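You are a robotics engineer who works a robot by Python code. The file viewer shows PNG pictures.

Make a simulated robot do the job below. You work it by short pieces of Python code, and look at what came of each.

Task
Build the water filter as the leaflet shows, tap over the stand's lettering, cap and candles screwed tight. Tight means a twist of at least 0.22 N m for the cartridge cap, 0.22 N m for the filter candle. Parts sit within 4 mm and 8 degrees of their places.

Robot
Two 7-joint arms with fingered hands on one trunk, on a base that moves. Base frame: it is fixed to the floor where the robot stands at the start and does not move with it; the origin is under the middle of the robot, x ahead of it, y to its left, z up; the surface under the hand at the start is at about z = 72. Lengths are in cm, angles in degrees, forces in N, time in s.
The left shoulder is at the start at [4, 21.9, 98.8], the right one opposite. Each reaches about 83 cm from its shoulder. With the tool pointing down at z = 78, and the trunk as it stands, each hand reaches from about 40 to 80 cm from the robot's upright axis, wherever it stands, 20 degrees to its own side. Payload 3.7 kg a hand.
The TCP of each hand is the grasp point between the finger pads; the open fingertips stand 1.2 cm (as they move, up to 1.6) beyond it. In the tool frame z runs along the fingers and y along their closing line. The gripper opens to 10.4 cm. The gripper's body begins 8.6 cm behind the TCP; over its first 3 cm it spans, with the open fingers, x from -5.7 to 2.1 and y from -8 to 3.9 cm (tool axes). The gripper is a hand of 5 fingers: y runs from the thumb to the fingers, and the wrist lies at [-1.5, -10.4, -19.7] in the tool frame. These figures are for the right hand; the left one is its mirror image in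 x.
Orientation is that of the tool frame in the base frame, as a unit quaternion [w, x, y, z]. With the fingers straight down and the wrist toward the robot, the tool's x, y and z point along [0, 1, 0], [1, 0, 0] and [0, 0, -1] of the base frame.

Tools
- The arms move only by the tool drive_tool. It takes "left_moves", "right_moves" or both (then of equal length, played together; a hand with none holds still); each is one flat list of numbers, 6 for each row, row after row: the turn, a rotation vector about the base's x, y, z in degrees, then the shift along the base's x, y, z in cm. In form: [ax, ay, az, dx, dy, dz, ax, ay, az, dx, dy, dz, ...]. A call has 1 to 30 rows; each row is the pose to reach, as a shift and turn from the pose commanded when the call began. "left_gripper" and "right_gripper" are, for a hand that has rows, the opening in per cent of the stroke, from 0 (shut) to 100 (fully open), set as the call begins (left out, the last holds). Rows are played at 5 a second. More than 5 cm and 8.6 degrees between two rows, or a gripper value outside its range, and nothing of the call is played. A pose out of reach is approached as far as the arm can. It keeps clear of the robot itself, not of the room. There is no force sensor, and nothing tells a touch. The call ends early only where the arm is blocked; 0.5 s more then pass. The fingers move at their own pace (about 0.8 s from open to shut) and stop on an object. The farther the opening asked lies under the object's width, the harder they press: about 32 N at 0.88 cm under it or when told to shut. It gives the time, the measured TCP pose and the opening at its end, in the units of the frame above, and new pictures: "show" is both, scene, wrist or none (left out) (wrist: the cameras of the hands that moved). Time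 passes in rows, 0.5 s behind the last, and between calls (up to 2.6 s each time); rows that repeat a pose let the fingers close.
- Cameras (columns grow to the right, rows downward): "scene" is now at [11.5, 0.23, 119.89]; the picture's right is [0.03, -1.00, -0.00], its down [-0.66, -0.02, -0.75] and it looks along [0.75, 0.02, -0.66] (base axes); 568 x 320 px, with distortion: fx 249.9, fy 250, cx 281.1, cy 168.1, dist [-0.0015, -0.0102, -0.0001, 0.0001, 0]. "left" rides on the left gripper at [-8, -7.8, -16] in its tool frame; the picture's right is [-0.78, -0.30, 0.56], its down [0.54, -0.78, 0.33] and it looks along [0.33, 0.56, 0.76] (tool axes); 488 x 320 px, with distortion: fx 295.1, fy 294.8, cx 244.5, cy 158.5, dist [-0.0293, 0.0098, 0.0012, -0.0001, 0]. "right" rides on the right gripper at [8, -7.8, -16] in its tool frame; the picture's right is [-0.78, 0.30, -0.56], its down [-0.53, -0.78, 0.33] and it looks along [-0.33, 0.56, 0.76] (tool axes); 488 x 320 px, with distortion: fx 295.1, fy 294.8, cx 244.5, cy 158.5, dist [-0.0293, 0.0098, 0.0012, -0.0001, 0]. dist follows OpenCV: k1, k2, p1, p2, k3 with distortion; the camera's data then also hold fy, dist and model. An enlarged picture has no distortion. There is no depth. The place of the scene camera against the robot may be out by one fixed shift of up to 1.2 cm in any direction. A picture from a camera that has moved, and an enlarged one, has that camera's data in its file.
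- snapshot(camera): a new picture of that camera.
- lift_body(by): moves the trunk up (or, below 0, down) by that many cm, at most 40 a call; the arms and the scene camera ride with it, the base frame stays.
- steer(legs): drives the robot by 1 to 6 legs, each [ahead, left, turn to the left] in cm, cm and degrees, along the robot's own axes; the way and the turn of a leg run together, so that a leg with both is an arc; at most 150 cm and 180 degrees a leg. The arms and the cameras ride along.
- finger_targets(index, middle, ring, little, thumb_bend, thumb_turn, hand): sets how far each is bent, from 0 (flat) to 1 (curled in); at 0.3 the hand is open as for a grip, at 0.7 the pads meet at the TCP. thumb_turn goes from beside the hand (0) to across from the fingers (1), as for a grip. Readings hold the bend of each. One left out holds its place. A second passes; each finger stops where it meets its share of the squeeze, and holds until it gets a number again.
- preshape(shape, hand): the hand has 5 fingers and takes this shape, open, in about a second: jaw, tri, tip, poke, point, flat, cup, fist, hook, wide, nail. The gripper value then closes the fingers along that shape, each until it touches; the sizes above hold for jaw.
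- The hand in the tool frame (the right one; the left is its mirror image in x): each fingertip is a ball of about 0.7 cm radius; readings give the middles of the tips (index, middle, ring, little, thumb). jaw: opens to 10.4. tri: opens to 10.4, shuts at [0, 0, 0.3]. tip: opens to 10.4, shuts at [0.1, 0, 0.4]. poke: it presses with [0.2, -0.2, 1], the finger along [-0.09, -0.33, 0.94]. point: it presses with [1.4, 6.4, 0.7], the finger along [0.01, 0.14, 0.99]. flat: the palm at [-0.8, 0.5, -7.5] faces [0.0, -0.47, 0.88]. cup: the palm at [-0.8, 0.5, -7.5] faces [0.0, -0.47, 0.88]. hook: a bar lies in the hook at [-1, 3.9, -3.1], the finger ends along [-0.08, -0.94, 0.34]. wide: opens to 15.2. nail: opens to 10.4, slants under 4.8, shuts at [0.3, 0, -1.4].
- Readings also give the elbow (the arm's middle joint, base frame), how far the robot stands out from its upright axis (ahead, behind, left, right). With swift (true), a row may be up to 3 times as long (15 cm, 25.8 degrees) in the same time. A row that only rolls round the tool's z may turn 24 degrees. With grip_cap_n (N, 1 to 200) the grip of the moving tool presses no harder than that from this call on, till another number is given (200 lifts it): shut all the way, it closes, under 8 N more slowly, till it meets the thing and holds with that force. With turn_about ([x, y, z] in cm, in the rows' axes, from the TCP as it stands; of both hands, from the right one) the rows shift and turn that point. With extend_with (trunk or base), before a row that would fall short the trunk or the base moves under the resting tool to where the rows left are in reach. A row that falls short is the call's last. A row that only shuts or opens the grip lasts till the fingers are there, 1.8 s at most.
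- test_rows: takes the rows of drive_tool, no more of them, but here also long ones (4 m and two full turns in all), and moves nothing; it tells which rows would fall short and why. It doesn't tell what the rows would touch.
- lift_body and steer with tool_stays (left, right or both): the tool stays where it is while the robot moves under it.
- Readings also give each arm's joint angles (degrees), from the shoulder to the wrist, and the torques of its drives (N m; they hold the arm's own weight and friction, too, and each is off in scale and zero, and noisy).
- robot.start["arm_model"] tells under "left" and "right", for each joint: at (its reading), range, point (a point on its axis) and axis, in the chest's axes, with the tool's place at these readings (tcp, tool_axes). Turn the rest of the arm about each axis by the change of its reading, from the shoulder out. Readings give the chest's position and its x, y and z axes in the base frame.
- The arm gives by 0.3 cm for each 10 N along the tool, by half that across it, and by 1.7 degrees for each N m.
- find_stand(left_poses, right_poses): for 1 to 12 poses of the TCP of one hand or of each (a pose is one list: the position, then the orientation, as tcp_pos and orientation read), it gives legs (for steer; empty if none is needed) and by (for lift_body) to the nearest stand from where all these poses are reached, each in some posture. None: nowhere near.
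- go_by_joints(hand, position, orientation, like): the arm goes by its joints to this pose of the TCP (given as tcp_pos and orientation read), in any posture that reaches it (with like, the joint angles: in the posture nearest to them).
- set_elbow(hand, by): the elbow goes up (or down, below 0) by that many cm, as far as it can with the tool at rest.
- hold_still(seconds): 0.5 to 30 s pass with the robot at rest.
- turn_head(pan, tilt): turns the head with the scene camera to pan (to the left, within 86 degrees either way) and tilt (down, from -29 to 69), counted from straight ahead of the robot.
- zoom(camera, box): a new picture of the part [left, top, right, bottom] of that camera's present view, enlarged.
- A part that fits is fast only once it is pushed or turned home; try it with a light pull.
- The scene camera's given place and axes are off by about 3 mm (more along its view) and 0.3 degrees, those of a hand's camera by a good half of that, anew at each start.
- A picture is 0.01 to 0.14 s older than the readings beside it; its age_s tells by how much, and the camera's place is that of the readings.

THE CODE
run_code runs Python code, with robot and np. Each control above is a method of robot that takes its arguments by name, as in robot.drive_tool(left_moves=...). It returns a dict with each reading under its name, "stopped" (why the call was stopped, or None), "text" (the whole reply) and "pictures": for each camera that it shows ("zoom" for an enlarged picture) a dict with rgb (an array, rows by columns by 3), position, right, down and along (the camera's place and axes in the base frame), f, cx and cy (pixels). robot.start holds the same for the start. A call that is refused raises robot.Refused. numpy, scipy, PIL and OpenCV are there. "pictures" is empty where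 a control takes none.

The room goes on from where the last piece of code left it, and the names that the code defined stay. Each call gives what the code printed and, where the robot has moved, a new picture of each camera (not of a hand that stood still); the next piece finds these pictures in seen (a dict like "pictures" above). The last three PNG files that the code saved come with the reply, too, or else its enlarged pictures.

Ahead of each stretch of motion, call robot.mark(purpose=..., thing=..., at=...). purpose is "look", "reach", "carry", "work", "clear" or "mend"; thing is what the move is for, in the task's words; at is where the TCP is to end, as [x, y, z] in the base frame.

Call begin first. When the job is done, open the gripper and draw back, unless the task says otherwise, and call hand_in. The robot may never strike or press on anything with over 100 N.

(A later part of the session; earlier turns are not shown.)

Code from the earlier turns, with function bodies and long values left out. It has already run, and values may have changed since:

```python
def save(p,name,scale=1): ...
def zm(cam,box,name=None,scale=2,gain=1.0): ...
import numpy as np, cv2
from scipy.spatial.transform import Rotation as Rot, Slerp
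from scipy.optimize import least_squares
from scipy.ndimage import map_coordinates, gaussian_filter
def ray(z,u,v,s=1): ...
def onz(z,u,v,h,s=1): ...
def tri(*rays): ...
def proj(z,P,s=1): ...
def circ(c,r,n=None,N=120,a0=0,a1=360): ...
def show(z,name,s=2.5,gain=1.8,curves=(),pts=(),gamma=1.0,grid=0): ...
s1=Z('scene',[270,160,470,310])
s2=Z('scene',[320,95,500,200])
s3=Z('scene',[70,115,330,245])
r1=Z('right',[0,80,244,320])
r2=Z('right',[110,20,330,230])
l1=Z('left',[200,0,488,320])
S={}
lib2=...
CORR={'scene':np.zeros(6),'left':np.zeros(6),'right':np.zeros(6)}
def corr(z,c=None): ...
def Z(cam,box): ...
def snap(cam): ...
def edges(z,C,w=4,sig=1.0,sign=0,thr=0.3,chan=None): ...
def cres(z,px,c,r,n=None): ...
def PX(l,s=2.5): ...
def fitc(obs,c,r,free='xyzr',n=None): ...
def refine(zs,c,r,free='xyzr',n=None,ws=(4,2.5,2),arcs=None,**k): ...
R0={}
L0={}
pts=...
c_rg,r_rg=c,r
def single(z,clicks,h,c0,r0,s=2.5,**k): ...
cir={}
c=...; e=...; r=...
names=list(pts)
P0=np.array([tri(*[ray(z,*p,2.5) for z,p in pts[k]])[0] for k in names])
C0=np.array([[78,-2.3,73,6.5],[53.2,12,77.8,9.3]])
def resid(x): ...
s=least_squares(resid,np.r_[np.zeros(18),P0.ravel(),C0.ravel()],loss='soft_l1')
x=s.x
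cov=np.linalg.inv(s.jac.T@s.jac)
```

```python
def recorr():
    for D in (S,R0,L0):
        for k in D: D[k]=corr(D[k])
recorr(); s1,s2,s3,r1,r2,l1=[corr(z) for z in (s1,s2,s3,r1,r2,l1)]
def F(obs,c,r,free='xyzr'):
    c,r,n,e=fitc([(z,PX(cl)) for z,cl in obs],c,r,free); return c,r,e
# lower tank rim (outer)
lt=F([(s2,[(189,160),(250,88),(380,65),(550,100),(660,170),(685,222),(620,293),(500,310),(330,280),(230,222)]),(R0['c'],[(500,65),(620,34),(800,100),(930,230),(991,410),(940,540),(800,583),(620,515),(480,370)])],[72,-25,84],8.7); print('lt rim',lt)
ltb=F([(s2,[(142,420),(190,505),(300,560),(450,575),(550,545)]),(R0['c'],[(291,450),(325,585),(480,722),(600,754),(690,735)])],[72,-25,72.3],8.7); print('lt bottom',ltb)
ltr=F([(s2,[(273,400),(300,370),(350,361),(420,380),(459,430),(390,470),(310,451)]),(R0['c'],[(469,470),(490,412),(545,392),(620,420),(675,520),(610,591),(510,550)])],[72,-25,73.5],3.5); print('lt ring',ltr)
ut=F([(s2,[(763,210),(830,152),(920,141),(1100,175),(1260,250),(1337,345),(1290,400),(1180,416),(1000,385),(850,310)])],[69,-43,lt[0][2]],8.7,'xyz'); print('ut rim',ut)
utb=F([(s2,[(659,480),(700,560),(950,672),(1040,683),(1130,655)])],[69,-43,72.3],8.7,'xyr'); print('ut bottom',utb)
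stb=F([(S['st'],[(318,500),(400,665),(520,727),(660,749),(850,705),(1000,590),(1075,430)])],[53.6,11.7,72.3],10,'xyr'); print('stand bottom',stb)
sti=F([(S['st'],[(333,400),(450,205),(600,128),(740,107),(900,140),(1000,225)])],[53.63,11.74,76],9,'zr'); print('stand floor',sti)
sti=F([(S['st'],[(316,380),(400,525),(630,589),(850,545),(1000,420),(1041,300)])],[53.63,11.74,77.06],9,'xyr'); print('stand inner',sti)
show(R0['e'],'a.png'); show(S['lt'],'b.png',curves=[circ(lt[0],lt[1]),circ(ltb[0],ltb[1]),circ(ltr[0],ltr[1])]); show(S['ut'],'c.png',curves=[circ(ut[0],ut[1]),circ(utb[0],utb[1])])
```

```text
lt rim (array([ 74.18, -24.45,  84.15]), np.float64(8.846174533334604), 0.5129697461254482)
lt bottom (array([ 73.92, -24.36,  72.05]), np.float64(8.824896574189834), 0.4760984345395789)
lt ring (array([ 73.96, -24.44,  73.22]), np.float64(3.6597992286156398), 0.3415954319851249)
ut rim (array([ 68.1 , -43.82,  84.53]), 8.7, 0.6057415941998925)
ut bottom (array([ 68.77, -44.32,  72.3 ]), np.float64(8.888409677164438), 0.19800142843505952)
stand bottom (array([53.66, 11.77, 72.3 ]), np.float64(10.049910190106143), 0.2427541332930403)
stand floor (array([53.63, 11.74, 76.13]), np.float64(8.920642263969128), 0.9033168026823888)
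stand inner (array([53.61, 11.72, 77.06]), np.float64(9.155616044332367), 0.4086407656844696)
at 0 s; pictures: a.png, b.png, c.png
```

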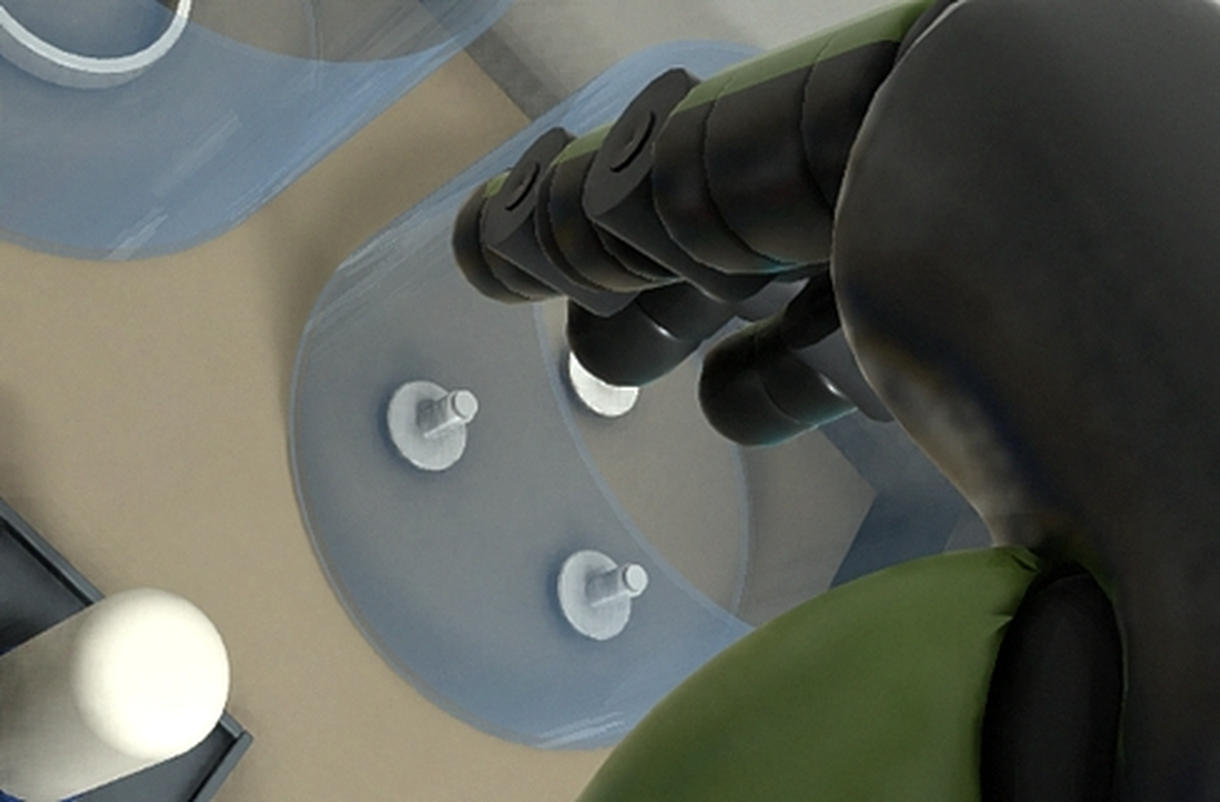

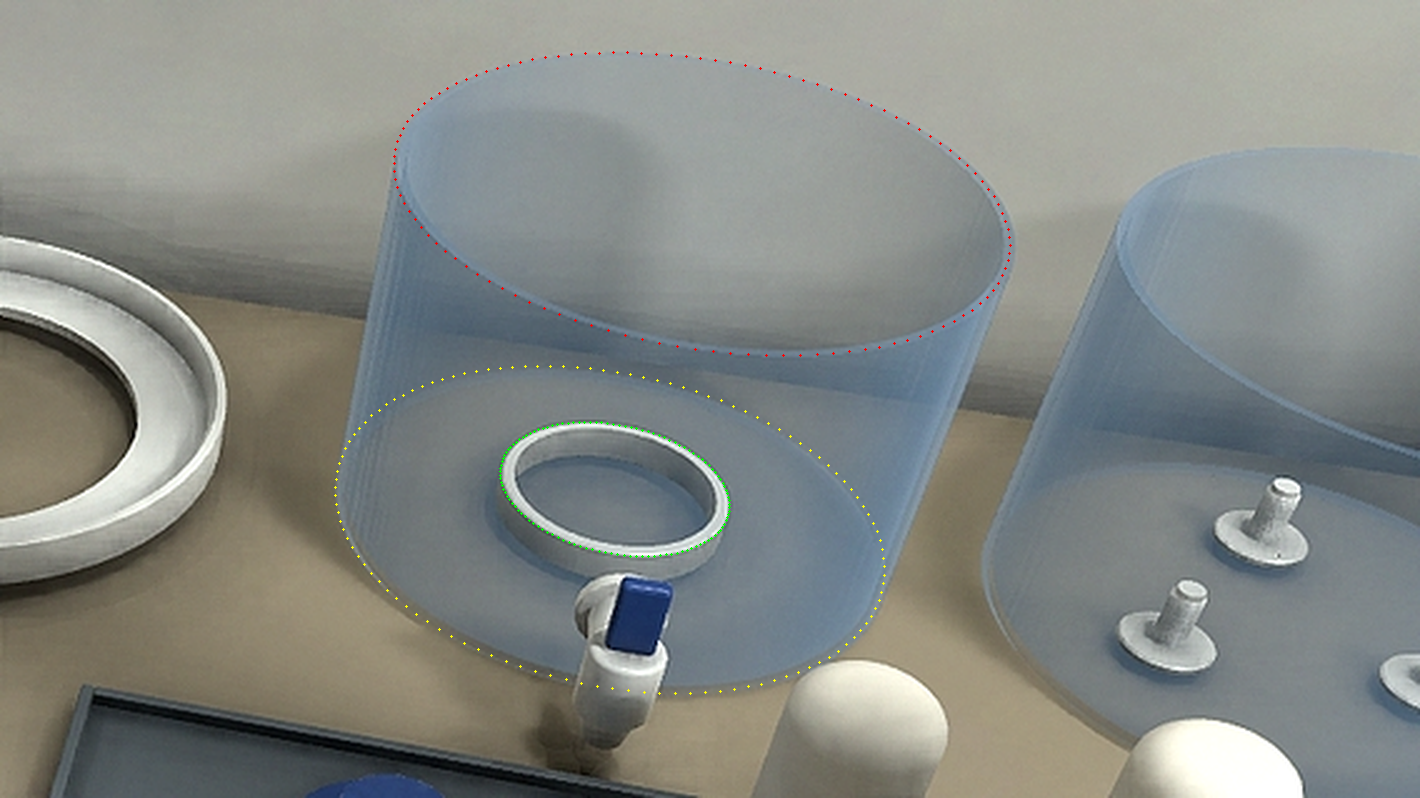

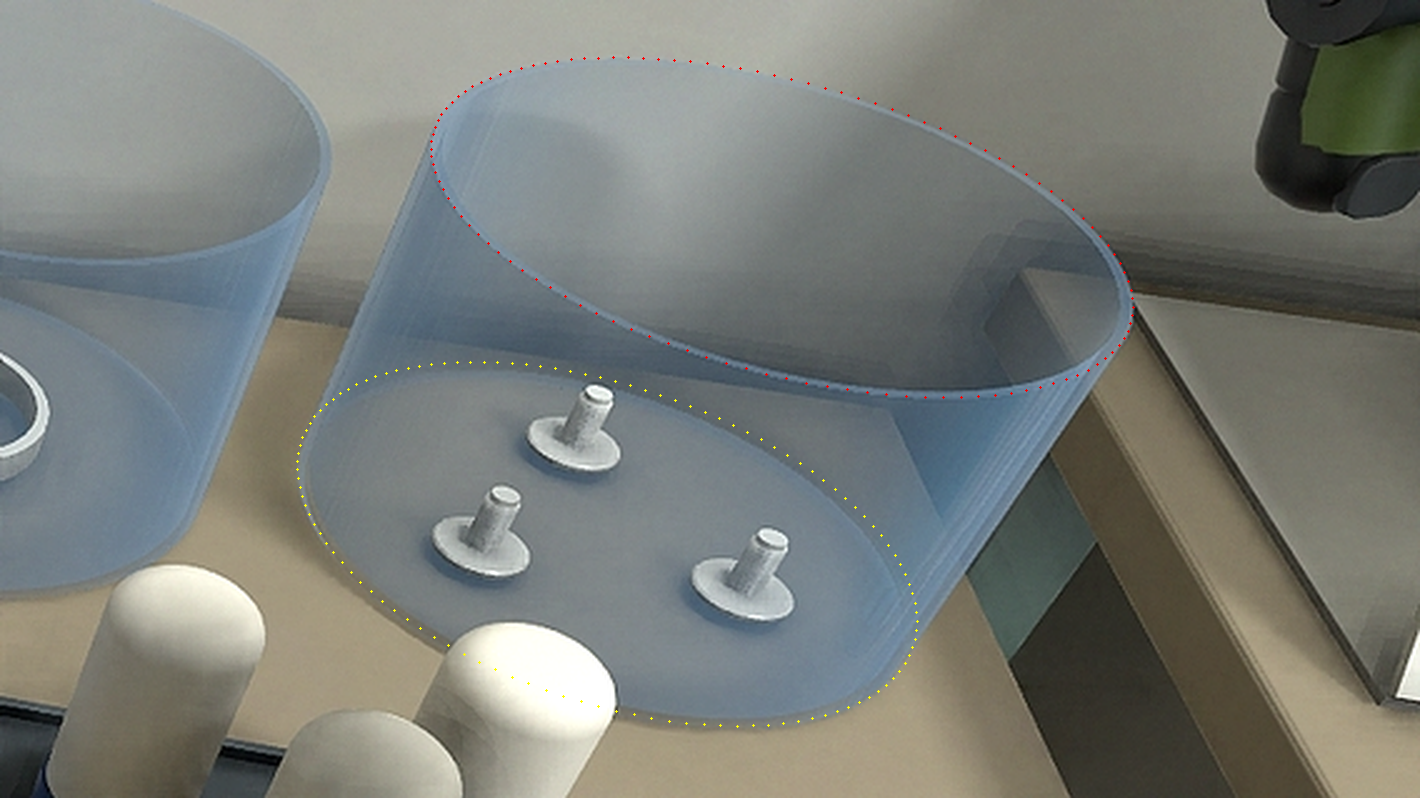

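```python
def oncone(z,u,v,c,rf,s=2.5):
    o,d=ray(z,u,v,s); ts=np.arange(10,120,0.005); P=o+np.outer(ts,d)
    i=np.argmax(np.linalg.norm(P[:,:2]-c[:2],axis=1)<rf(P[:,2])); return P[i]
cst=np.array([53.63,11.74,77.06]); rf=lambda z:10.05+(z-72.2)*(9.5-10.05)/(77.06-72.2)
A=[oncone(S['st'],u,v,cst,rf) for u,v in [(453,641),(460,668),(805,655),(809,681)]]
for p in A: print(p,np.degrees(np.arctan2(*(p-cst)[1::-1]))%360)
lev=tri(ray(S['lt'],648,585,2.5),ray(R0['c'],387,630,2.5)); print('lever top',lev)
sp=tri(ray(S['lt'],603,735,2.5),ray(R0['c'],322,712,2.5)); print('spout',sp)
clt=np.array([74.05,-24.42,84.15])
print(np.degrees(np.arctan2(*(lev[0]-clt)[1::-1]))%360,np.degrees(np.arctan2(*(sp[0]-clt)[1::-1]))%360)
# small parts
b1=F([(S['t1'],[(583,500),(620,425),(715,389),(850,440),(920,570),(880,660),(790,685),(640,625)]),(R0['b'],[(30,85),(150,118),(197,205),(130,315),(20,355)])],[41,-13,73.8],2.7);print('base top',b1)
b2=F([(S['t1'],[(553,520),(600,640),(790,720),(900,675),(943,590),(700,383)]),(R0['b'],[(50,68),(170,103),(221,200),(150,325),(30,375)])],[41,-13,73.5],3.2);print('base flange',b2)
b3=F([(S['t1'],[(547,560),(610,690),(770,754),(880,715)])],[b2[0][0],b2[0][1],72.4],b2[1],'z');print('base bottom',b3)
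print('stem top',tri(ray(S['t1'],841,230,2.5),ray(R0['b'],2,143,2.5)))
yl=F([(S['t1'],[(1038,100),(1080,42),(1140,28),(1270,70),(1334,175),(1290,235),(1220,251),(1090,200)]),(R0['a'],[(680,680),(730,580),(820,549),(920,590),(950,670),(900,765),(800,795),(710,760)])],[49,-21.5,73.9],2.7);print('yel',yl)
print('yel bottom',F([(S['t1'],[(1023,160),(1060,235),(1120,278),(1290,270)])],[yl[0][0],yl[0][1],72.4],yl[1],'z'))
print('hole',F([(S['t1'],[(1158,128),(1182,111),(1215,137),(1190,154)])],yl[0],.5,'xyr'))
print('stem r',F([(S['t1'],[(726,527),(752,552),(775,535)])],b1[0],.5,'r'))
pk=F([(S['t1'],[(177,370),(230,265),(330,236),(450,285),(500,385),(450,475),(350,505),(230,460)])],[42,-6,73.4],2.7,'xyr');print('pad',pk)
print('pad bottom',F([(S['t1'],[(190,455),(260,520),(345,541),(440,515)])],[pk[0][0],pk[0][1],72.4],pk[1],'z'))
w1=F([(S['t1'],[(324,130),(350,82),(400,66),(470,90),(499,145),(470,190),(420,203),(350,180)]),(R0['a'],[(40,252),(105,234),(185,260),(217,315),(180,378),(110,398),(25,370)])],[49,-7.4,73.4],1.6);print('washer',w1)
print('washer hole',F([(R0['a'],[(68,312),(108,283),(148,312),(108,340)])],w1[0],.6,'xyr'))
cp=F([(S['t2'],[(105,305),(140,250),(200,231),(345,285),(374,345),(340,402),(270,421),(150,385)]),(R0['a'],[(564,210),(610,120),(700,90),(820,130),(871,230),(820,320),(730,349),(620,310)])],[57,-14.6,72.8],2.9);print('cap flange',cp)
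kn=F([(R0['a'],[(650,175),(680,133),(735,119),(795,145),(816,190),(790,240),(735,255),(672,230)])],[57.28,-14.59,74.3],1.6,'xyr');print('knob',kn)
sl=F([(S['t3'],[(803,85),(840,33),(890,22),(1030,75),(1117,185),(1085,235),(1030,248),(880,195)]),(R0['b'],[(815,490),(860,372),(965,324),(1060,370),(1093,470),(1040,580),(940,612),(840,570)])],[42,-31,79],3);print('sleeve top',sl)
print('sleeve bot',F([(S['t3'],[(692,270),(730,355),(800,415),(890,438),(945,425)]),(R0['b'],[(738,500),(770,410),(760,575),(820,615)])],[42,-31,72.4],3))
```

```text
[44.84 16.03 74.53] 153.98796627977285
[44.71 15.99 73.66] 154.5295285236997
[44.72  7.69 74.5 ] 204.4674752359519
[44.63  7.65 73.62] 204.42817163824571
lever top (array([ 62.05, -21.52,  78.73]), [0.006509654541097315, 0.006509654541097189])
spout (array([ 62.04, -21.53,  73.07]), [0.002360191725073332, 0.0023601917250738597])
166.4153799650521 166.4537784775099
base top (array([ 40.55, -12.29,  74.  ]), np.float64(2.7158121490007145), 0.7417750933215529)
base flange (array([ 40.58, -12.27,  73.6 ]), np.float64(3.125904429603516), 0.2577768559263288)
base bottom (array([ 40.58, -12.27,  72.59]), np.float64(3.125904429603516), 0.38900928515136024)
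stem top (array([ 40.66, -12.38,  81.76]), [0.034116930247776595, 0.034116930247772764])
yel (array([ 49.16, -21.51,  73.86]), np.float64(2.5873478396448295), 0.22361392851738246)
yel bottom (array([ 49.16, -21.51,  72.5 ]), np.float64(2.5873478396448295), 0.19763318059830617)
hole (array([ 49.24, -21.56,  73.86]), np.float64(0.5030729743773034), 0.02558397260407932)
<string>:41: RuntimeWarning: invalid value encountered in divide
stem r (array([ 40.55, -12.29,  74.  ]), np.float64(0.38383080733096225), 0.42529270434840627)
pad (array([43.99, -5.81, 73.4 ]), np.float64(2.753062847821257), 0.3200692901973079)
pad bottom (array([43.99, -5.81, 72.31]), np.float64(2.753062847821257), 0.2400094886063991)
washer (array([49.02, -7.46, 73.52]), np.float64(1.6058660089978223), 0.46511999201650533)
washer hole (array([49.05, -7.43, 73.52]), np.float64(0.57662742335003), 0.17776367769006807)
cap flange (array([ 57.29, -14.62,  72.68]), np.float64(3.070822480107053), 0.18746607185963676)
knob (array([ 57.31, -14.58,  74.3 ]), np.float64(1.6139131572164498), 0.3715760543211861)
sleeve top (array([ 42.74, -30.45,  79.48]), np.float64(3.020314165935684), 0.5759244459658818)
sleeve bot (array([ 42.72, -30.48,  72.35]), np.float64(3.0914847071672518), 0.14867860325250623)
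at 0 s; pictures: none, as the robot has not moved
```

```python
full=snap('scene')
e1=[onz(s3,u,v,72.1,2.5) for u,v in [(0,560),(700,757)]]; e2=[onz(s1,u,v,72.1,2.5) for u,v in [(0,507),(1000,775)]]
print(e1,e2)
print('back',onz(S['rg'],110,78,72.1,2.5),onz(S['rg'],1350,262,72.1,2.5))
print('right',onz(s2,1203,565,72.1,2.5),onz(s2,1306,795,72.1,2.5))
lib3=r'''
AM=robot.start['arm_model']
def q2R(q): return Rot.from_quat([q[1],q[2],q[3],q[0]]).as_matrix()
def R2q(R):
    q=Rot.from_matrix(R).as_quat();return [float(q[3]),float(q[0]),float(q[1]),float(q[2])]
def Rv(v): return Rot.from_rotvec(np.radians(np.array(v,float))).as_matrix()
RD=np.array([[0,1.,0],[1,0,0],[0,0,-1]]).T
def TR(psi,tx=0,ty=0):
    """tool down, y along heading psi; tx>0 brings the wrist more over the TCP, ty rolls about tool y"""
    return Rv([0,0,psi])@RD@Rv([tx,0,0])@Rv([0,ty,0])
def fk(h,q,full=False):
    m=AM[h];R=np.eye(3);t=np.zeros(3);pts=[];ax=[]
    for i in range(7):
        a=np.array(m['axis'][i]);a/=np.linalg.norm(a);p=np.array(m['point'][i])
        pts.append(R@p+t);ax.append(R@a)
        Ri=Rot.from_rotvec(a*np.radians(q[i]-m['at'][i])).as_matrix()
        t=R@(p-Ri@p)+t;R=R@Ri
    P=R@np.array(m['tcp'])+t;Rt=R@np.array(m['tool_axes']).T
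    return (P,Rt,np.array(pts),np.array(ax)) if full else (P,Rt)
def ik(h,P,R,q0,base=(0,0,0),zc=98.8,margin=3,it=150):
    Rb=Rv([0,0,base[2]]);Pc=Rb.T@(np.array(P,float)-np.array([base[0],base[1],zc]))-[0.2,0,0];Rc=Rb.T@R
    rg=np.array(AM[h]['range']);lo=rg[:,0]+margin;hi=rg[:,1]-margin
    q=np.clip(np.array(q0,float),lo,hi)
    for _ in range(it):
        p,r,pts,ax=fk(h,q,True)
        e=np.r_[Pc-p,Rot.from_matrix(Rc@r.T).as_rotvec()*20]
        if np.linalg.norm(e)<0.02:break
        J=np.vstack([np.cross(ax,p-pts).T,ax.T*20])
        w=np.ones(7)
        for k in range(3):
            Jw=J*w;dq=Jw.T@np.linalg.solve(Jw@Jw.T+np.eye(6)*2,e)
            bad=((q<=lo+1e-6)&(dq<0))|((q>=hi-1e-6)&(dq>0))
            if not bad.any():break
            w[bad]=0
        dq=np.degrees(dq);m=np.abs(dq).max()
        q=np.clip(q+dq*min(1,15/max(m,1e-9)),lo,hi)
    return q,float(np.linalg.norm(e))
'''
open('lib3.py','w').write(lib3); exec(lib3)
st=robot.start
for h in('left','right'):
    p,r,pts_,ax=fk(h,st[h+'_joint angles'],True); print(pts_, np.linalg.norm(pts_[3]-pts_[1]),np.linalg.norm(pts_[5]-pts_[3]))
print(TR(0,20))
print(robot.test_rows(right_moves=[0,0,0,20,0,-20])['text'])
show(full,'a.png',gain=2.5,gamma=0.8)
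```

```text
[array([48.45, 52.8 , 72.1 ]), array([39.63, 18.58, 72.1 ])] [array([37.58,  9.86, 72.1 ]), array([ 28.9 , -25.51,  72.1 ])]
back [93.01 11.87 72.1 ] [ 85.59 -17.97  72.1 ]
right [ 66.81 -55.04  72.1 ] [ 55.02 -52.01  72.1 ]
[[ 3.85 15.11  0.06]
 [ 3.85 21.96  0.05]
 [11.75 27.12  1.32]
 [30.77 37.89  5.7 ]
 [34.75 32.72 12.72]
 [39.58 19.6  26.89]
 [42.9  19.59 22.49]] 31.78815665648981 29.3424645872492
[[  3.85 -15.01   0.07]
 [  3.85 -21.86   0.08]
 [  9.59 -29.41   0.8 ]
 [ 23.92 -46.18   4.07]
 [ 27.73 -41.43  11.46]
 [ 32.79 -28.63  25.86]
 [ 36.1  -28.65  21.47]] 31.78717664475317 29.35701969451098
[[ 0.    0.94 -0.34]
 [ 1.    0.    0.  ]
 [ 0.   -0.34 -0.94]]
every row is in reach
right fingertips at the last pose, as now bent (base frame): [[69.3, -26.6, 84.5], [69.4, -28.3, 84.4], [69.4, -30.0, 84.8], [69.2, -31.5, 86.7], [57.6, -27.2, 84.6]]
at 0 s; pictures: scene, a.png
```

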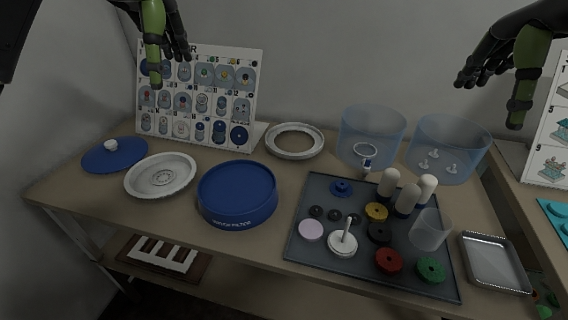

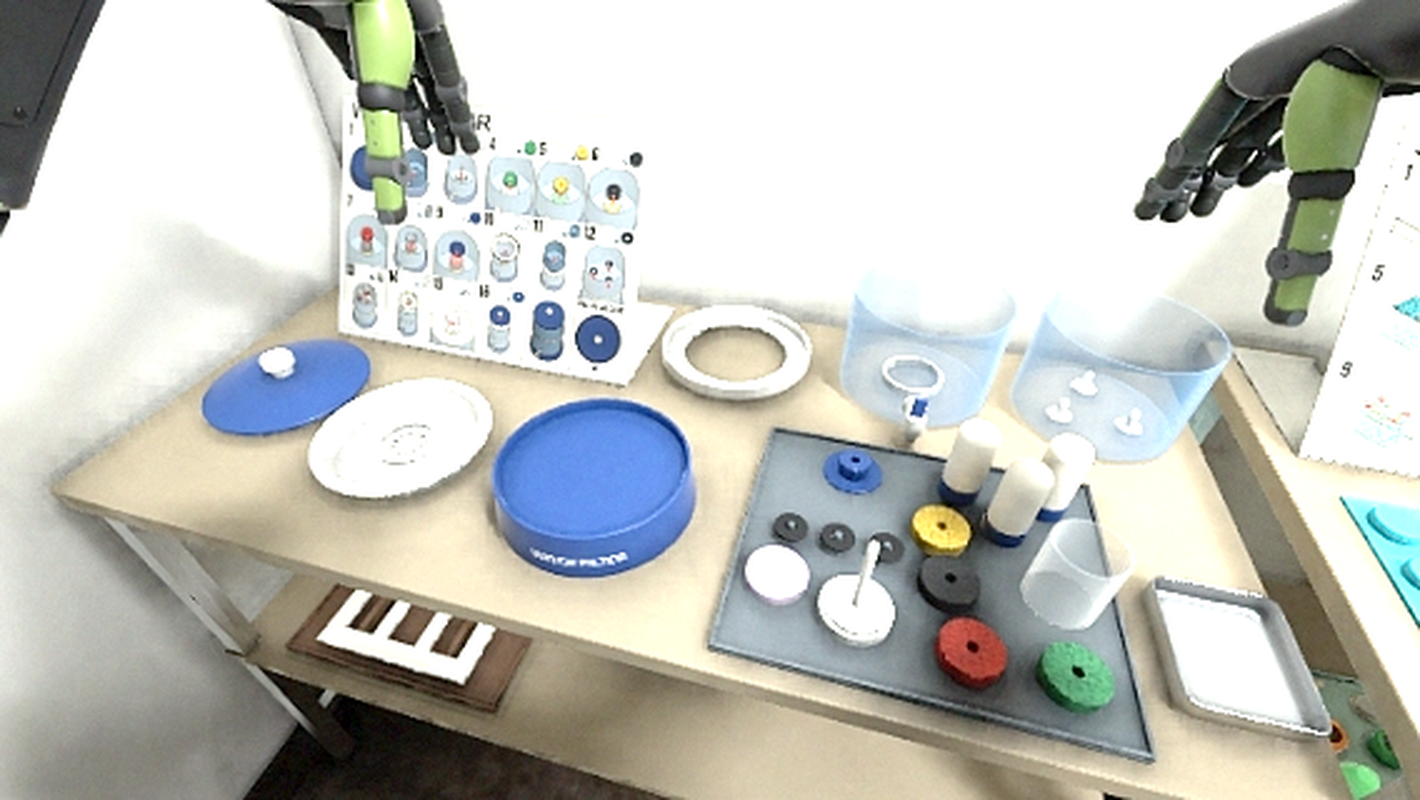

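```python
robot.mark(purpose='look',thing='room for the base in front of the table',at=[43.6,-27.3,104.7])
r=robot.turn_head(pan=-10,tilt=68); print(r['text'])
d=r['pictures']['scene']; d['cam']='scene'; d=corr(d)
show(d,'a.png',gain=1.8,gamma=0.6)
```

```text
t: 1.3
left_tcp_pos: [50.39, 17.9, 105.76]
left_orientation: [-0.001, 0.707, 0.707, -0.002]
left_gripper_width: 10.38
left_shape: jaw
left_bend: [0.3, 0.3, 0.3, 0.3, 0.3, 0.97]
left_fingertips: [[-0.56, 5.78, 0.31], [1.1, 5.96, 0.39], [2.79, 5.98, -0.05], [4.33, 5.69, -1.94], [-0.01, -5.87, 0.18]]
left_joint angles: [99.1, 32.7, -48.3, 93.4, 66.0, -114.9, 46.7]
left_joint torques: [12.65, -0.8, 2.95, -0.07, -0.4, 0.68, 0.02]
left_elbow: [30.93, 37.77, 104.65]
right_tcp_pos: [43.62, -27.25, 104.68]
right_orientation: [-0.001, 0.707, 0.707, 0.0]
right_gripper_width: 10.38
right_shape: jaw
right_bend: [0.3, 0.3, 0.3, 0.3, 0.3, 0.97]
right_fingertips: [[0.6, 5.81, 0.33], [-1.13, 5.76, 0.37], [-2.84, 5.93, 0.01], [-4.39, 5.71, -1.88], [-0.07, -5.97, 0.16]]
right_joint angles: [97.1, 52.4, -44.0, 107.5, -101.8, 115.1, -134.8]
right_joint torques: [11.31, -1.23, 4.76, -0.9, -0.37, -0.53, -0.02]
right_elbow: [24.2, -46.38, 102.65]
trunk travel left (down, up): [-22.5, 24.6]
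robot x, y, heading: [-0.1, 0.42, 0.1]
stands out: [58.0, 42.8, 45.7, 54.2]
chest position: [0.21, -0.05, 98.78]
chest axes: [[1.0, 0.0, -0.0015], [0.0, 1.0, 0.0005], [0.0015, -0.0005, 1.0]]
head pan, tilt: [-10.1, 67.9]
at 1 s; pictures: scene, a.png
```

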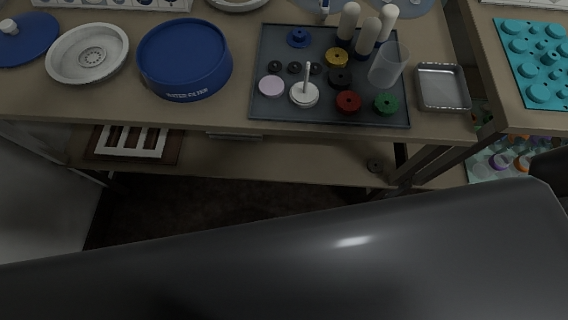

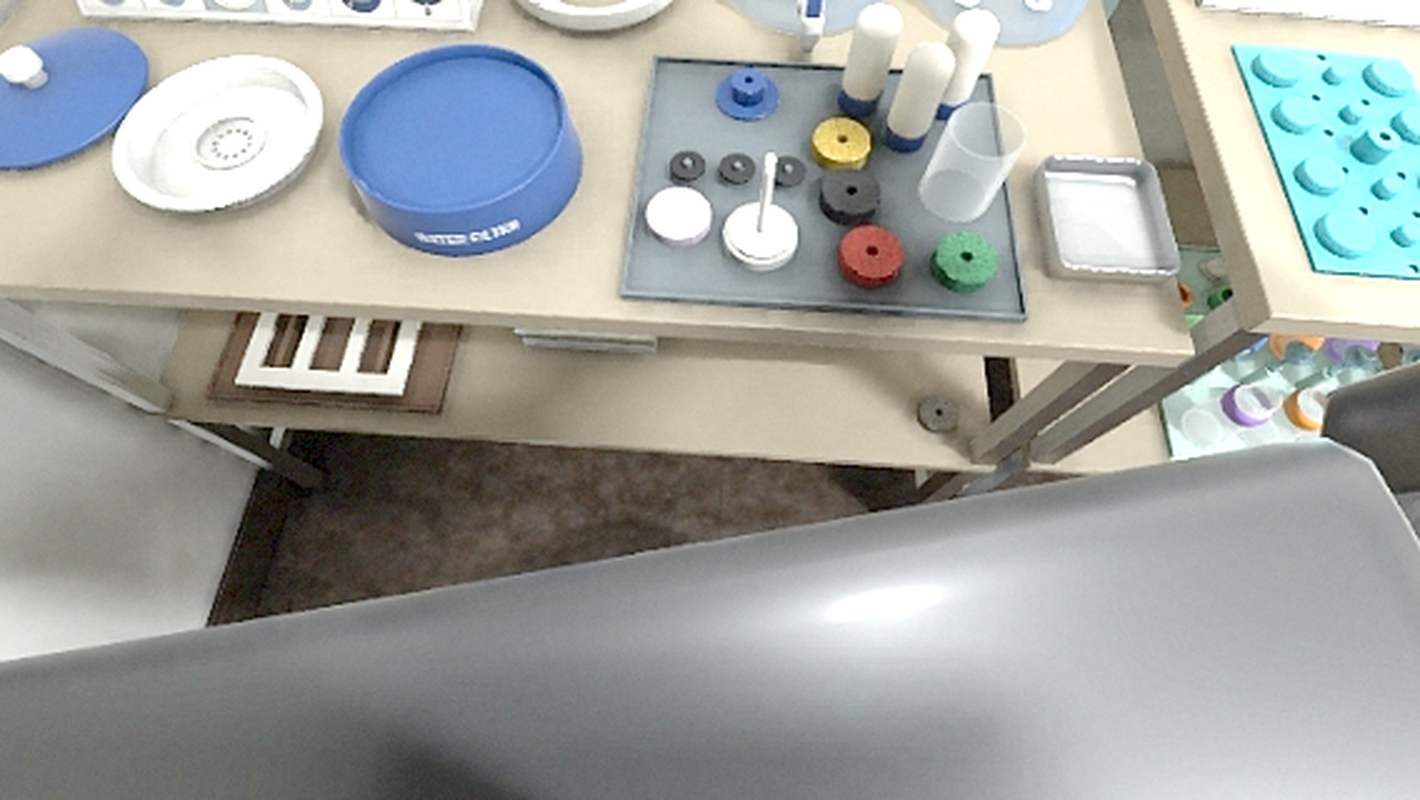

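```python
print({k:v for k,v in d.items() if k not in('rgb','raw')})
for u,v in [(270,615),(500,574),(700,540),(900,510)]: print(onz(d,u,v,0,2.5),onz(d,u,v,25,2.5),onz(d,u,v,60,2.5))
print('leg',onz(d,315,487,0,2.5))
for h in(20,25,30,35): print('shelf',h,onz(d,170,412,h,2.5),onz(d,980,462,h,2.5))
print('edge',onz(d,0,285,72.1,2.5),onz(d,1192,350,72.1,2.5))
for h in (76,80): print('table2',onz(d,1270,318,h,2.5),onz(d,1419,326,h,2.5))
S2={}
S2['a']=Z('scene',[250,52,350,112]);S2['b']=Z('scene',[325,62,420,120]);S2['st']=Z('scene',[100,12,260,104]);S2['c']=Z('scene',[280,0,410,66])
for k in('cap','yel','blk','red','grn','w1','w2','w3'):
    p=x[18:18+3*len(names)].reshape(-1,3)[names.index(k)]
PP=dict(zip(names,x[18:18+3*len(names)].reshape(-1,3)))
show(S2['a'],'a.png',pts=list(PP.values()));show(S2['b'],'b.png',pts=list(PP.values()));show(S2['st'],'c.png',curves=[circ(cst,9.5)])
print(robot.find_stand(left_poses=[[65.8,-36,82]+R2q(TR(-70))],right_poses=[[63.2,-51,82]+R2q(TR(50))])['text'])
print(robot.find_stand(left_poses=[[72,-16,82]+R2q(TR(-75))],right_poses=[[68,-31,82]+R2q(TR(47))])['text'])
```

```text
{'position': array([  7.73,  -1.5 , 116.52]), 'right': array([-0.17, -0.98,  0.  ]), 'down': array([-0.91,  0.16, -0.37]), 'along': array([ 0.37, -0.07, -0.93]), 'f': 249.9, 'cx': 281.1, 'cy': 168.1, 'fy': 250.0, 'dist': array([-0.  , -0.01, -0.  ,  0.  ,  0.  ]), 'model': 'radial', 'age_s': 0.032, 'cam': 'scene'}
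[30.63 73.21  0.  ] [25.72 57.18 25.  ] [18.84 34.74 60.  ]
[30.8  32.08  0.  ] [25.85 24.88 25.  ] [18.92 14.79 60.  ]
[30.59 -5.05  0.  ] [25.68 -4.29 25.  ] [18.82 -3.22 60.  ]
[ 29.6  -43.52   0.  ] [ 24.9  -34.51  25.  ] [ 18.34 -21.89  60.  ]
leg [53.56 66.45  0.  ]
shelf 20 [63.33 79.85 20.  ] [ 31.24 -51.44  20.  ]
shelf 25 [60.45 75.63 25.  ] [ 30.03 -48.85  25.  ]
shelf 30 [57.57 71.42 30.  ] [ 28.81 -46.27  30.  ]
shelf 35 [54.69 67.2  35.  ] [ 27.59 -43.68  35.  ]
edge [48.3  52.67 72.1 ] [ 24.64 -44.68  72.1 ]
table2 [ 24.68 -48.15  76.  ] [ 22.06 -59.63  76.  ]
table2 [ 23.01 -43.54  80.  ] [ 20.65 -53.9   80.  ]
legs: [[22.5, -7.5, 0.0], [0.0, 0.0, -15.0]]
by: 0.0
legs: [[22.5, -7.5, 0.0]]
by: 0.0
at 1 s; pictures: scene, a.png, b.png, c.png
```

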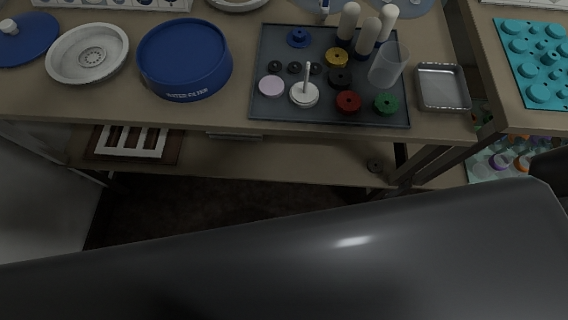

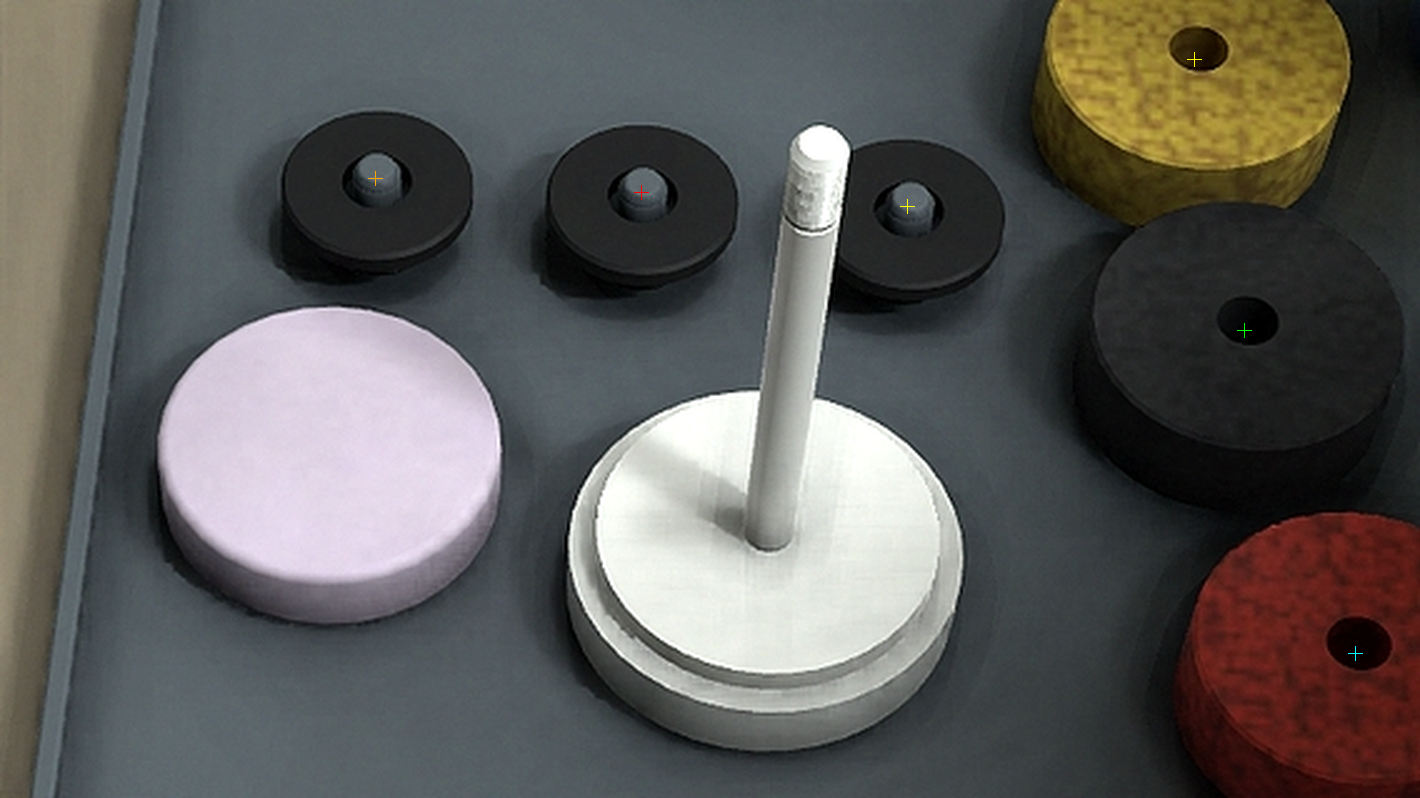

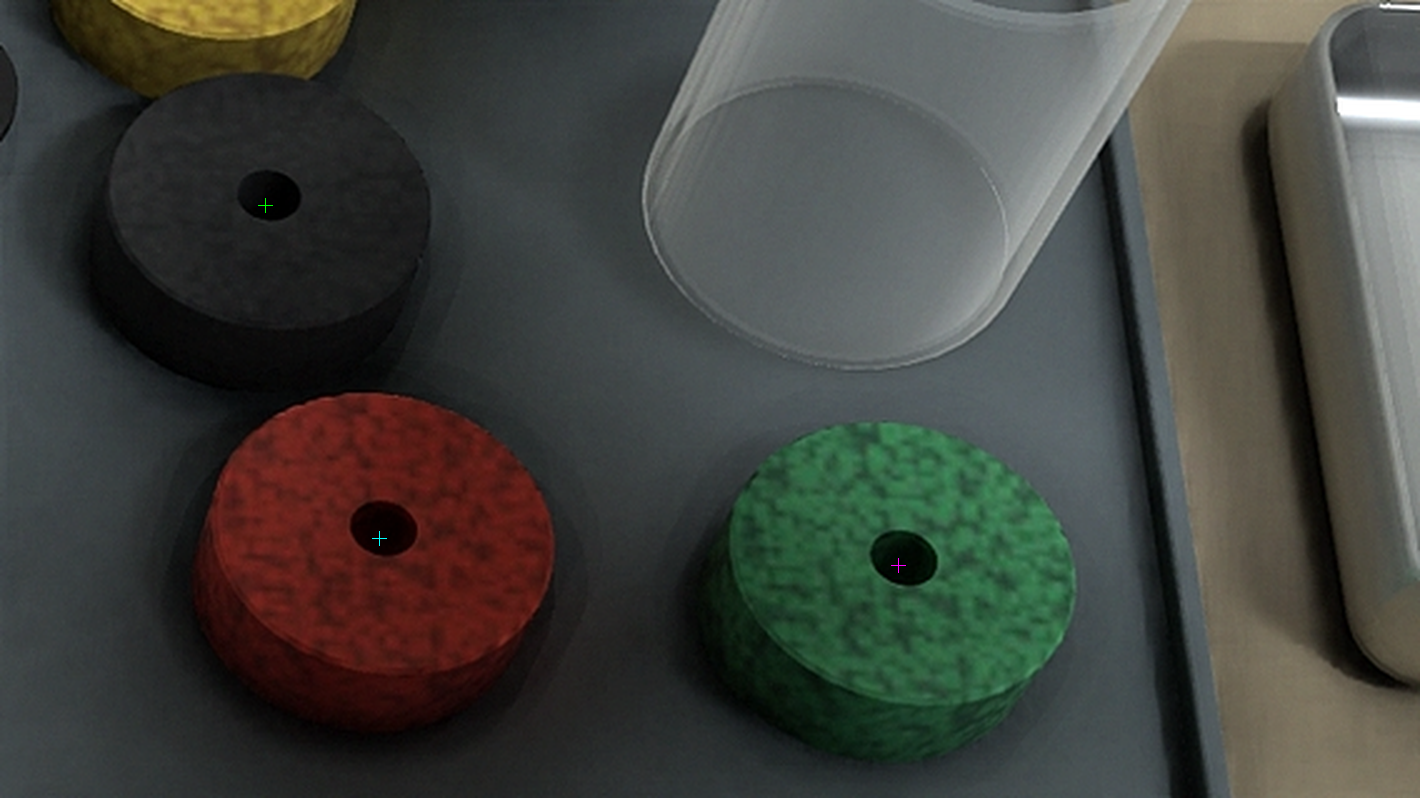

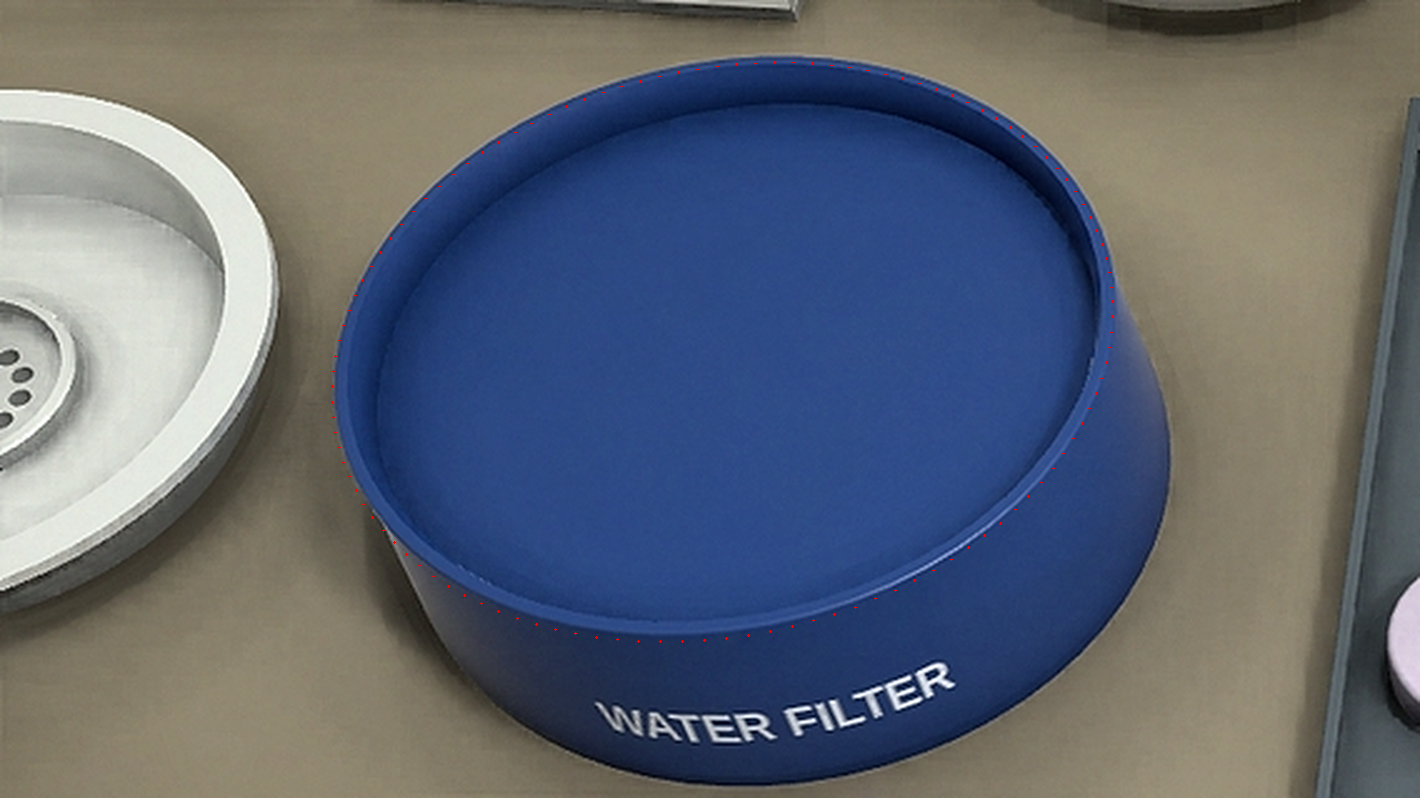

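```python
def dirv(a): return np.array([np.cos(np.radians(a)),np.sin(np.radians(a)),0])
def rimpose(h,c,front,z,off=65,roll=15,R=8.7,tx=0):
    a=front-off if h=='left' else front+off
    P=np.array([c[0],c[1],z])+R*dirv(a)
    return P,TR(a+180,tx,roll if h=='left' else -roll)
P,R=rimpose('right',clt,166.4,81.5); print(P,R, R@np.array([-1.5,-10.4,-19.7]))
P,R=rimpose('left',clt,166.4,81.5); print(P,R, R@np.array([1.5,-10.4,-19.7]))
qL=np.array(st['left_joint angles']);qR=np.array(st['right_joint angles'])
Q0={'left':qL,'right':qR}
def chain(h,poses,base,zc=98.8,q=None,verbose=True):
    q=Q0[h] if q is None else q
    Rb=Rv([0,0,base[2]]);p,r=fk(h,q);p=Rb@(p+[.2,0,0])+[base[0],base[1],zc];r=Rb@r
    out=[]
    for nm,P,R in poses:
        P=np.array(P,float);rv=Rot.from_matrix(R@r.T).as_rotvec();worst=0
        for t in np.linspace(0,1,9)[1:]:
            q,e=ik(h,p+(P-p)*t,Rot.from_rotvec(rv*t).as_matrix()@r,q,base,zc,margin=1);worst=max(worst,e)
        p,r=P,R
        el=Rb@fk(h,q,True)[2][3]+[base[0],base[1],zc]
        if verbose: print(h,nm,np.round(q),'err %.2f worst %.2f'%(e,worst),'elbow',np.round(el))
        out.append((q,e))
    return out
for base in [(4,-1,-14),(5,-3,-14)]:
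    print(base)
    for h in('left','right'):
        chain(h,[('over',*rimpose(h,clt,166.4,88,roll=-15)),('pick',*rimpose(h,clt,166.4,81.5,roll=-15)),('lift',*rimpose(h,clt,166.4,93,roll=-15)),('over st',*rimpose(h,cst,179.3,90,roll=-15)),('st',*rimpose(h,cst,179.3,85.5,roll=-15))],base)
```

```text
[ 68.62 -31.22  81.5 ] [[-0.75  0.62  0.2 ]
 [ 0.6   0.78 -0.16]
 [-0.26  0.   -0.97]] [-9.34 -5.85 19.42]
[ 72.33 -15.89  81.5 ] [[ 0.95  0.2   0.25]
 [ 0.19 -0.98  0.05]
 [ 0.26  0.   -0.97]] [-5.63  9.47 19.42]
(4, -1, -14)
left over [ 95.  -6. -52.   3.  90. -80. -51.] err 5.28 worst 5.28 elbow [ 42.   7. 103.]
left pick [ 90.  -5. -75.   3. 114. -76. -55.] err 5.01 worst 5.22 elbow [42.  7. 99.]
left lift [101.  -5. -88.   3. 129. -82. -49.] err 5.82 worst 5.82 elbow [ 42.   7. 105.]
left over st [  99.   28. -127.    3.  163. -114.  -62.] err 15.75 worst 15.75 elbow [ 44.  26. 102.]
left st [  92.   29. -124.    3.  163. -114.  -66.] err 15.41 worst 15.72 elbow [44. 26. 99.]
right over [ 101.   36.  -96.   69.  -84.   50. -171.] err 15.43 worst 15.43 elbow [ 24. -46. 104.]
right pick [  99.   34. -104.   72.  -88.   41. -171.] err 14.26 worst 15.44 elbow [ 25. -45. 103.]
right lift [ 101.   35.  -89.   67.  -83.   57. -171.] err 15.31 worst 15.53 elbow [ 24. -45. 104.]
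right over st [  80.    2.  -56.   79.  -96.   82. -171.] err 3.83 worst 12.78 elbow [ 33. -30.  94.]
right st [  75.    2.  -59.   83. -101.   79. -171.] err 3.96 worst 4.00 elbow [ 33. -30.  92.]
(5, -3, -14)
left over [ 91.   2. -51.  18.  88. -83. -44.] err 4.00 worst 4.00 elbow [ 45.   9. 101.]
left pick [ 89.   3. -76.  18. 114. -75. -48.] err 3.71 worst 3.94 elbow [45.  9. 99.]
left lift [101.   4. -92.  18. 132. -79. -44.] err 4.57 worst 4.57 elbow [ 44.  10. 105.]
left over st [115.  83. -99. 102. 126. -78. -25.] err 0.01 worst 1.43 elbow [ 27.  46. 101.]
left st [ 110.   84. -102.  104.  125.  -72.  -29.] err 0.01 worst 0.01 elbow [ 26.  47. 100.]
right over [  90.   34.  -76.   70.  -95.   61. -171.] err 14.54 worst 14.54 elbow [ 26. -48.  99.]
right pick [  88.   33.  -85.   74.  -99.   51. -171.] err 13.48 worst 14.51 elbow [ 26. -47.  98.]
right lift [  94.   32.  -74.   68.  -91.   65. -171.] err 13.66 worst 14.48 elbow [ 27. -47. 101.]
right over st [  91.    4.  -73.   79.  -82.   69. -171.] err 3.01 worst 12.42 elbow [ 34. -33. 100.]
right st [  87.    5.  -76.   81.  -85.   65. -171.] err 2.97 worst 3.04 elbow [ 34. -34.  98.]
at 1 s; pictures: none, as the robot has not moved
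```

```python
qRf=qR.copy(); qRf[4]+=180; qRf[5]*=-1; qRf[6]+=180
print(fk('right',qR),fk('right',qRf))
Q0['right']=qRf
for base in [(4,-1,-14),(5,-3,-14)]:
    print(base)
    for h in('left','right'):
        chain(h,[('over',*rimpose(h,clt,166.4,88,60,20)),('pick',*rimpose(h,clt,166.4,81.5,60,20)),('lift',*rimpose(h,clt,166.4,93,60,20)),('over st',*rimpose(h,cst,179.3,90,60,20)),('st',*rimpose(h,cst,179.3,85.5,60,20))],base)
base=(5,-3,-14)
for psi in (0,30,60,90,120):
    print(psi)
    chain('right',[('base',[40.6,-12.3,79.5],TR(psi)),('green',[35.1,-28.4,73.9],TR(psi)),('yel',[49,-21.5,73.9],TR(psi)),('over',[53.6,11.7,93],TR(psi)),('in',[53.6,11.7,79.5],TR(psi))],base)
```

```text
(array([ 43.27, -27.16,   6.15]), array([[ 0.,  1.,  0.],
       [ 1., -0., -0.],
       [-0.,  0., -1.]])) (array([ 43.28, -27.15,   6.15]), array([[ 0.,  1.,  0.],
       [ 1., -0., -0.],
       [-0.,  0., -1.]]))
(4, -1, -14)
left over [ 87.   5. -60.  47.  66. -68. -30.] err 0.00 worst 0.01 elbow [44. 13. 98.]
left pick [ 80.   7. -62.  50.  63. -62. -29.] err 0.01 worst 0.01 elbow [44. 14. 95.]
left lift [ 93.   3. -59.  41.  68. -71. -32.] err 0.00 worst 0.00 elbow [ 44.  12. 102.]
left over st [ 65.  86. -41. 131.  88. -72.  -6.] err 0.00 worst 0.02 elbow [25. 49. 99.]
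left st [ 59.  89. -46. 134.  82. -62.  -5.] err 0.01 worst 0.01 elbow [23. 50. 99.]
right over [ 85.  20. -57.  54.  72. -70. -39.] err 0.00 worst 0.01 elbow [ 30. -40.  97.]
right pick [ 78.  22. -58.  57.  70. -64. -39.] err 0.01 worst 0.01 elbow [ 29. -40.  94.]
right lift [ 90.  18. -56.  50.  73. -74. -40.] err 0.00 worst 0.00 elbow [ 30. -39. 100.]
right over st [ 86.  -1. -67.  97.  59. -84.  12.] err 0.00 worst 0.01 elbow [ 34. -28.  98.]
right st [ 82.   0. -71.  99.  55. -80.  14.] err 0.01 worst 0.01 elbow [ 33. -29.  95.]
(5, -3, -14)
left over [ 85.  11. -60.  56.  65. -70. -26.] err 0.01 worst 0.01 elbow [46. 14. 97.]
left pick [ 79.  12. -62.  58.  63. -64. -26.] err 0.01 worst 0.01 elbow [45. 15. 94.]
left lift [ 91.   9. -59.  51.  68. -73. -28.] err 0.00 worst 0.00 elbow [ 45.  13. 100.]
left over st [ 63.  92. -40. 132.  93. -67. -10.] err 0.00 worst 0.01 elbow [ 22.  48. 100.]
left st [ 59.  96. -47. 135.  87. -57. -10.] err 0.01 worst 0.01 elbow [ 21.  48. 101.]
right over [ 84.  21. -58.  60.  71. -71. -34.] err 0.02 worst 0.02 elbow [ 30. -42.  97.]
right pick [ 77.  22. -59.  63.  68. -65. -33.] err 0.01 worst 0.01 elbow [ 29. -42.  93.]
right lift [ 89.  19. -57.  56.  72. -75. -35.] err 0.00 worst 0.00 elbow [ 31. -41. 100.]
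right over st [ 87.  -4. -68.  96.  58. -84.  15.] err 0.00 worst 0.01 elbow [ 35. -29.  98.]
right st [ 82.  -3. -72.  99.  54. -81.  16.] err 0.01 worst 0.01 elbow [ 35. -29.  95.]
0
right base [  74.   22.  -75.  131.   46. -105.   82.] err 0.00 worst 0.00 elbow [ 29. -42.  91.]
right green [ 69.  64. -81. 143.  44. -76.  67.] err 0.83 worst 0.83 elbow [ 11. -56.  94.]
right yel [ 73.  37. -81. 117.  44. -79.  66.] err 0.00 worst 0.00 elbow [ 24. -48.  92.]
right over [115. -22. -90.  64.  79. -79.  75.] err 0.73 worst 0.73 elbow [ 32. -18. 111.]
right in [ 90. -22. -90.  70.  54. -81.  80.] err 0.55 worst 0.67 elbow [ 35. -19.  99.]
30
right base [ 67.  30. -66. 130.  55. -86.  46.] err 0.00 worst 0.00 elbow [ 26. -45.  89.]
right green [ 52.  70. -61. 138.  63. -59.  23.] err 0.00 worst 0.00 elbow [  6. -56.  92.]
right yel [ 62.  40. -65. 112.  59. -69.  22.] err 0.00 worst 0.00 elbow [ 21. -49.  88.]
right over [ 92. -21. -64.  66.  58. -85.  37.] err 0.01 worst 0.01 elbow [ 35. -20. 101.]
right in [ 78. -17. -76.  73.  49. -75.  42.] err 0.00 worst 0.00 elbow [ 34. -21.  93.]
60
right base [ 64.  32. -59. 122.  74. -78.   7.] err 0.00 worst 0.00 elbow [ 24. -46.  87.]
right green [ 46.  66. -51. 127.  89. -63. -22.] err 0.00 worst 0.00 elbow [  7. -55.  90.]
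right yel [ 59.  37. -57. 100.  81. -71. -21.] err 0.00 worst 0.00 elbow [ 22. -48.  86.]
right over [ 91. -19. -60.  59.  74. -78.   1.] err 0.02 worst 0.02 elbow [ 35. -20. 101.]
right in [ 76. -15. -70.  66.  66. -68.   2.] err 0.00 worst 0.00 elbow [ 34. -22.  92.]
90
right base [ 63.  27. -56. 109.  92. -84. -29.] err 0.01 worst 0.01 elbow [ 26. -44.  87.]
right green [ 48.  56. -48. 115. 102. -82. -54.] err 0.00 worst 0.00 elbow [ 12. -53.  87.]
right yel [ 61.  29. -55.  85.  94. -86. -56.] err 0.00 worst 0.00 elbow [ 25. -45.  86.]
right over [108. -22. -90.  37. 131. -72. -46.] err 0.24 worst 0.24 elbow [ 33. -18. 108.]
right in [ 94. -20. -97.  45. 125. -59. -47.] err 0.00 worst 0.06 elbow [ 35. -20. 101.]
120
right base [ 66.  19. -57.  96. 102. -98. -58.] err 0.01 worst 0.01 elbow [ 29. -40.  87.]
right green [  53.   46.  -51.  106.  106. -101.  -77.] err 0.00 worst 0.00 elbow [ 17. -51.  86.]
right yel [  66.   20.  -57.   70.   98. -103.  -85.] err 0.00 worst 0.00 elbow [ 29. -41.  88.]
right over [108. -22. -96.  34. 146. -80. -77.] err 3.74 worst 3.74 elbow [ 33. -18. 108.]
right in [ 92. -22. -95.  37. 132. -73. -79.] err 2.93 worst 3.57 elbow [ 35. -19. 100.]
at 1 s; pictures: none, as the robot has not moved
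```

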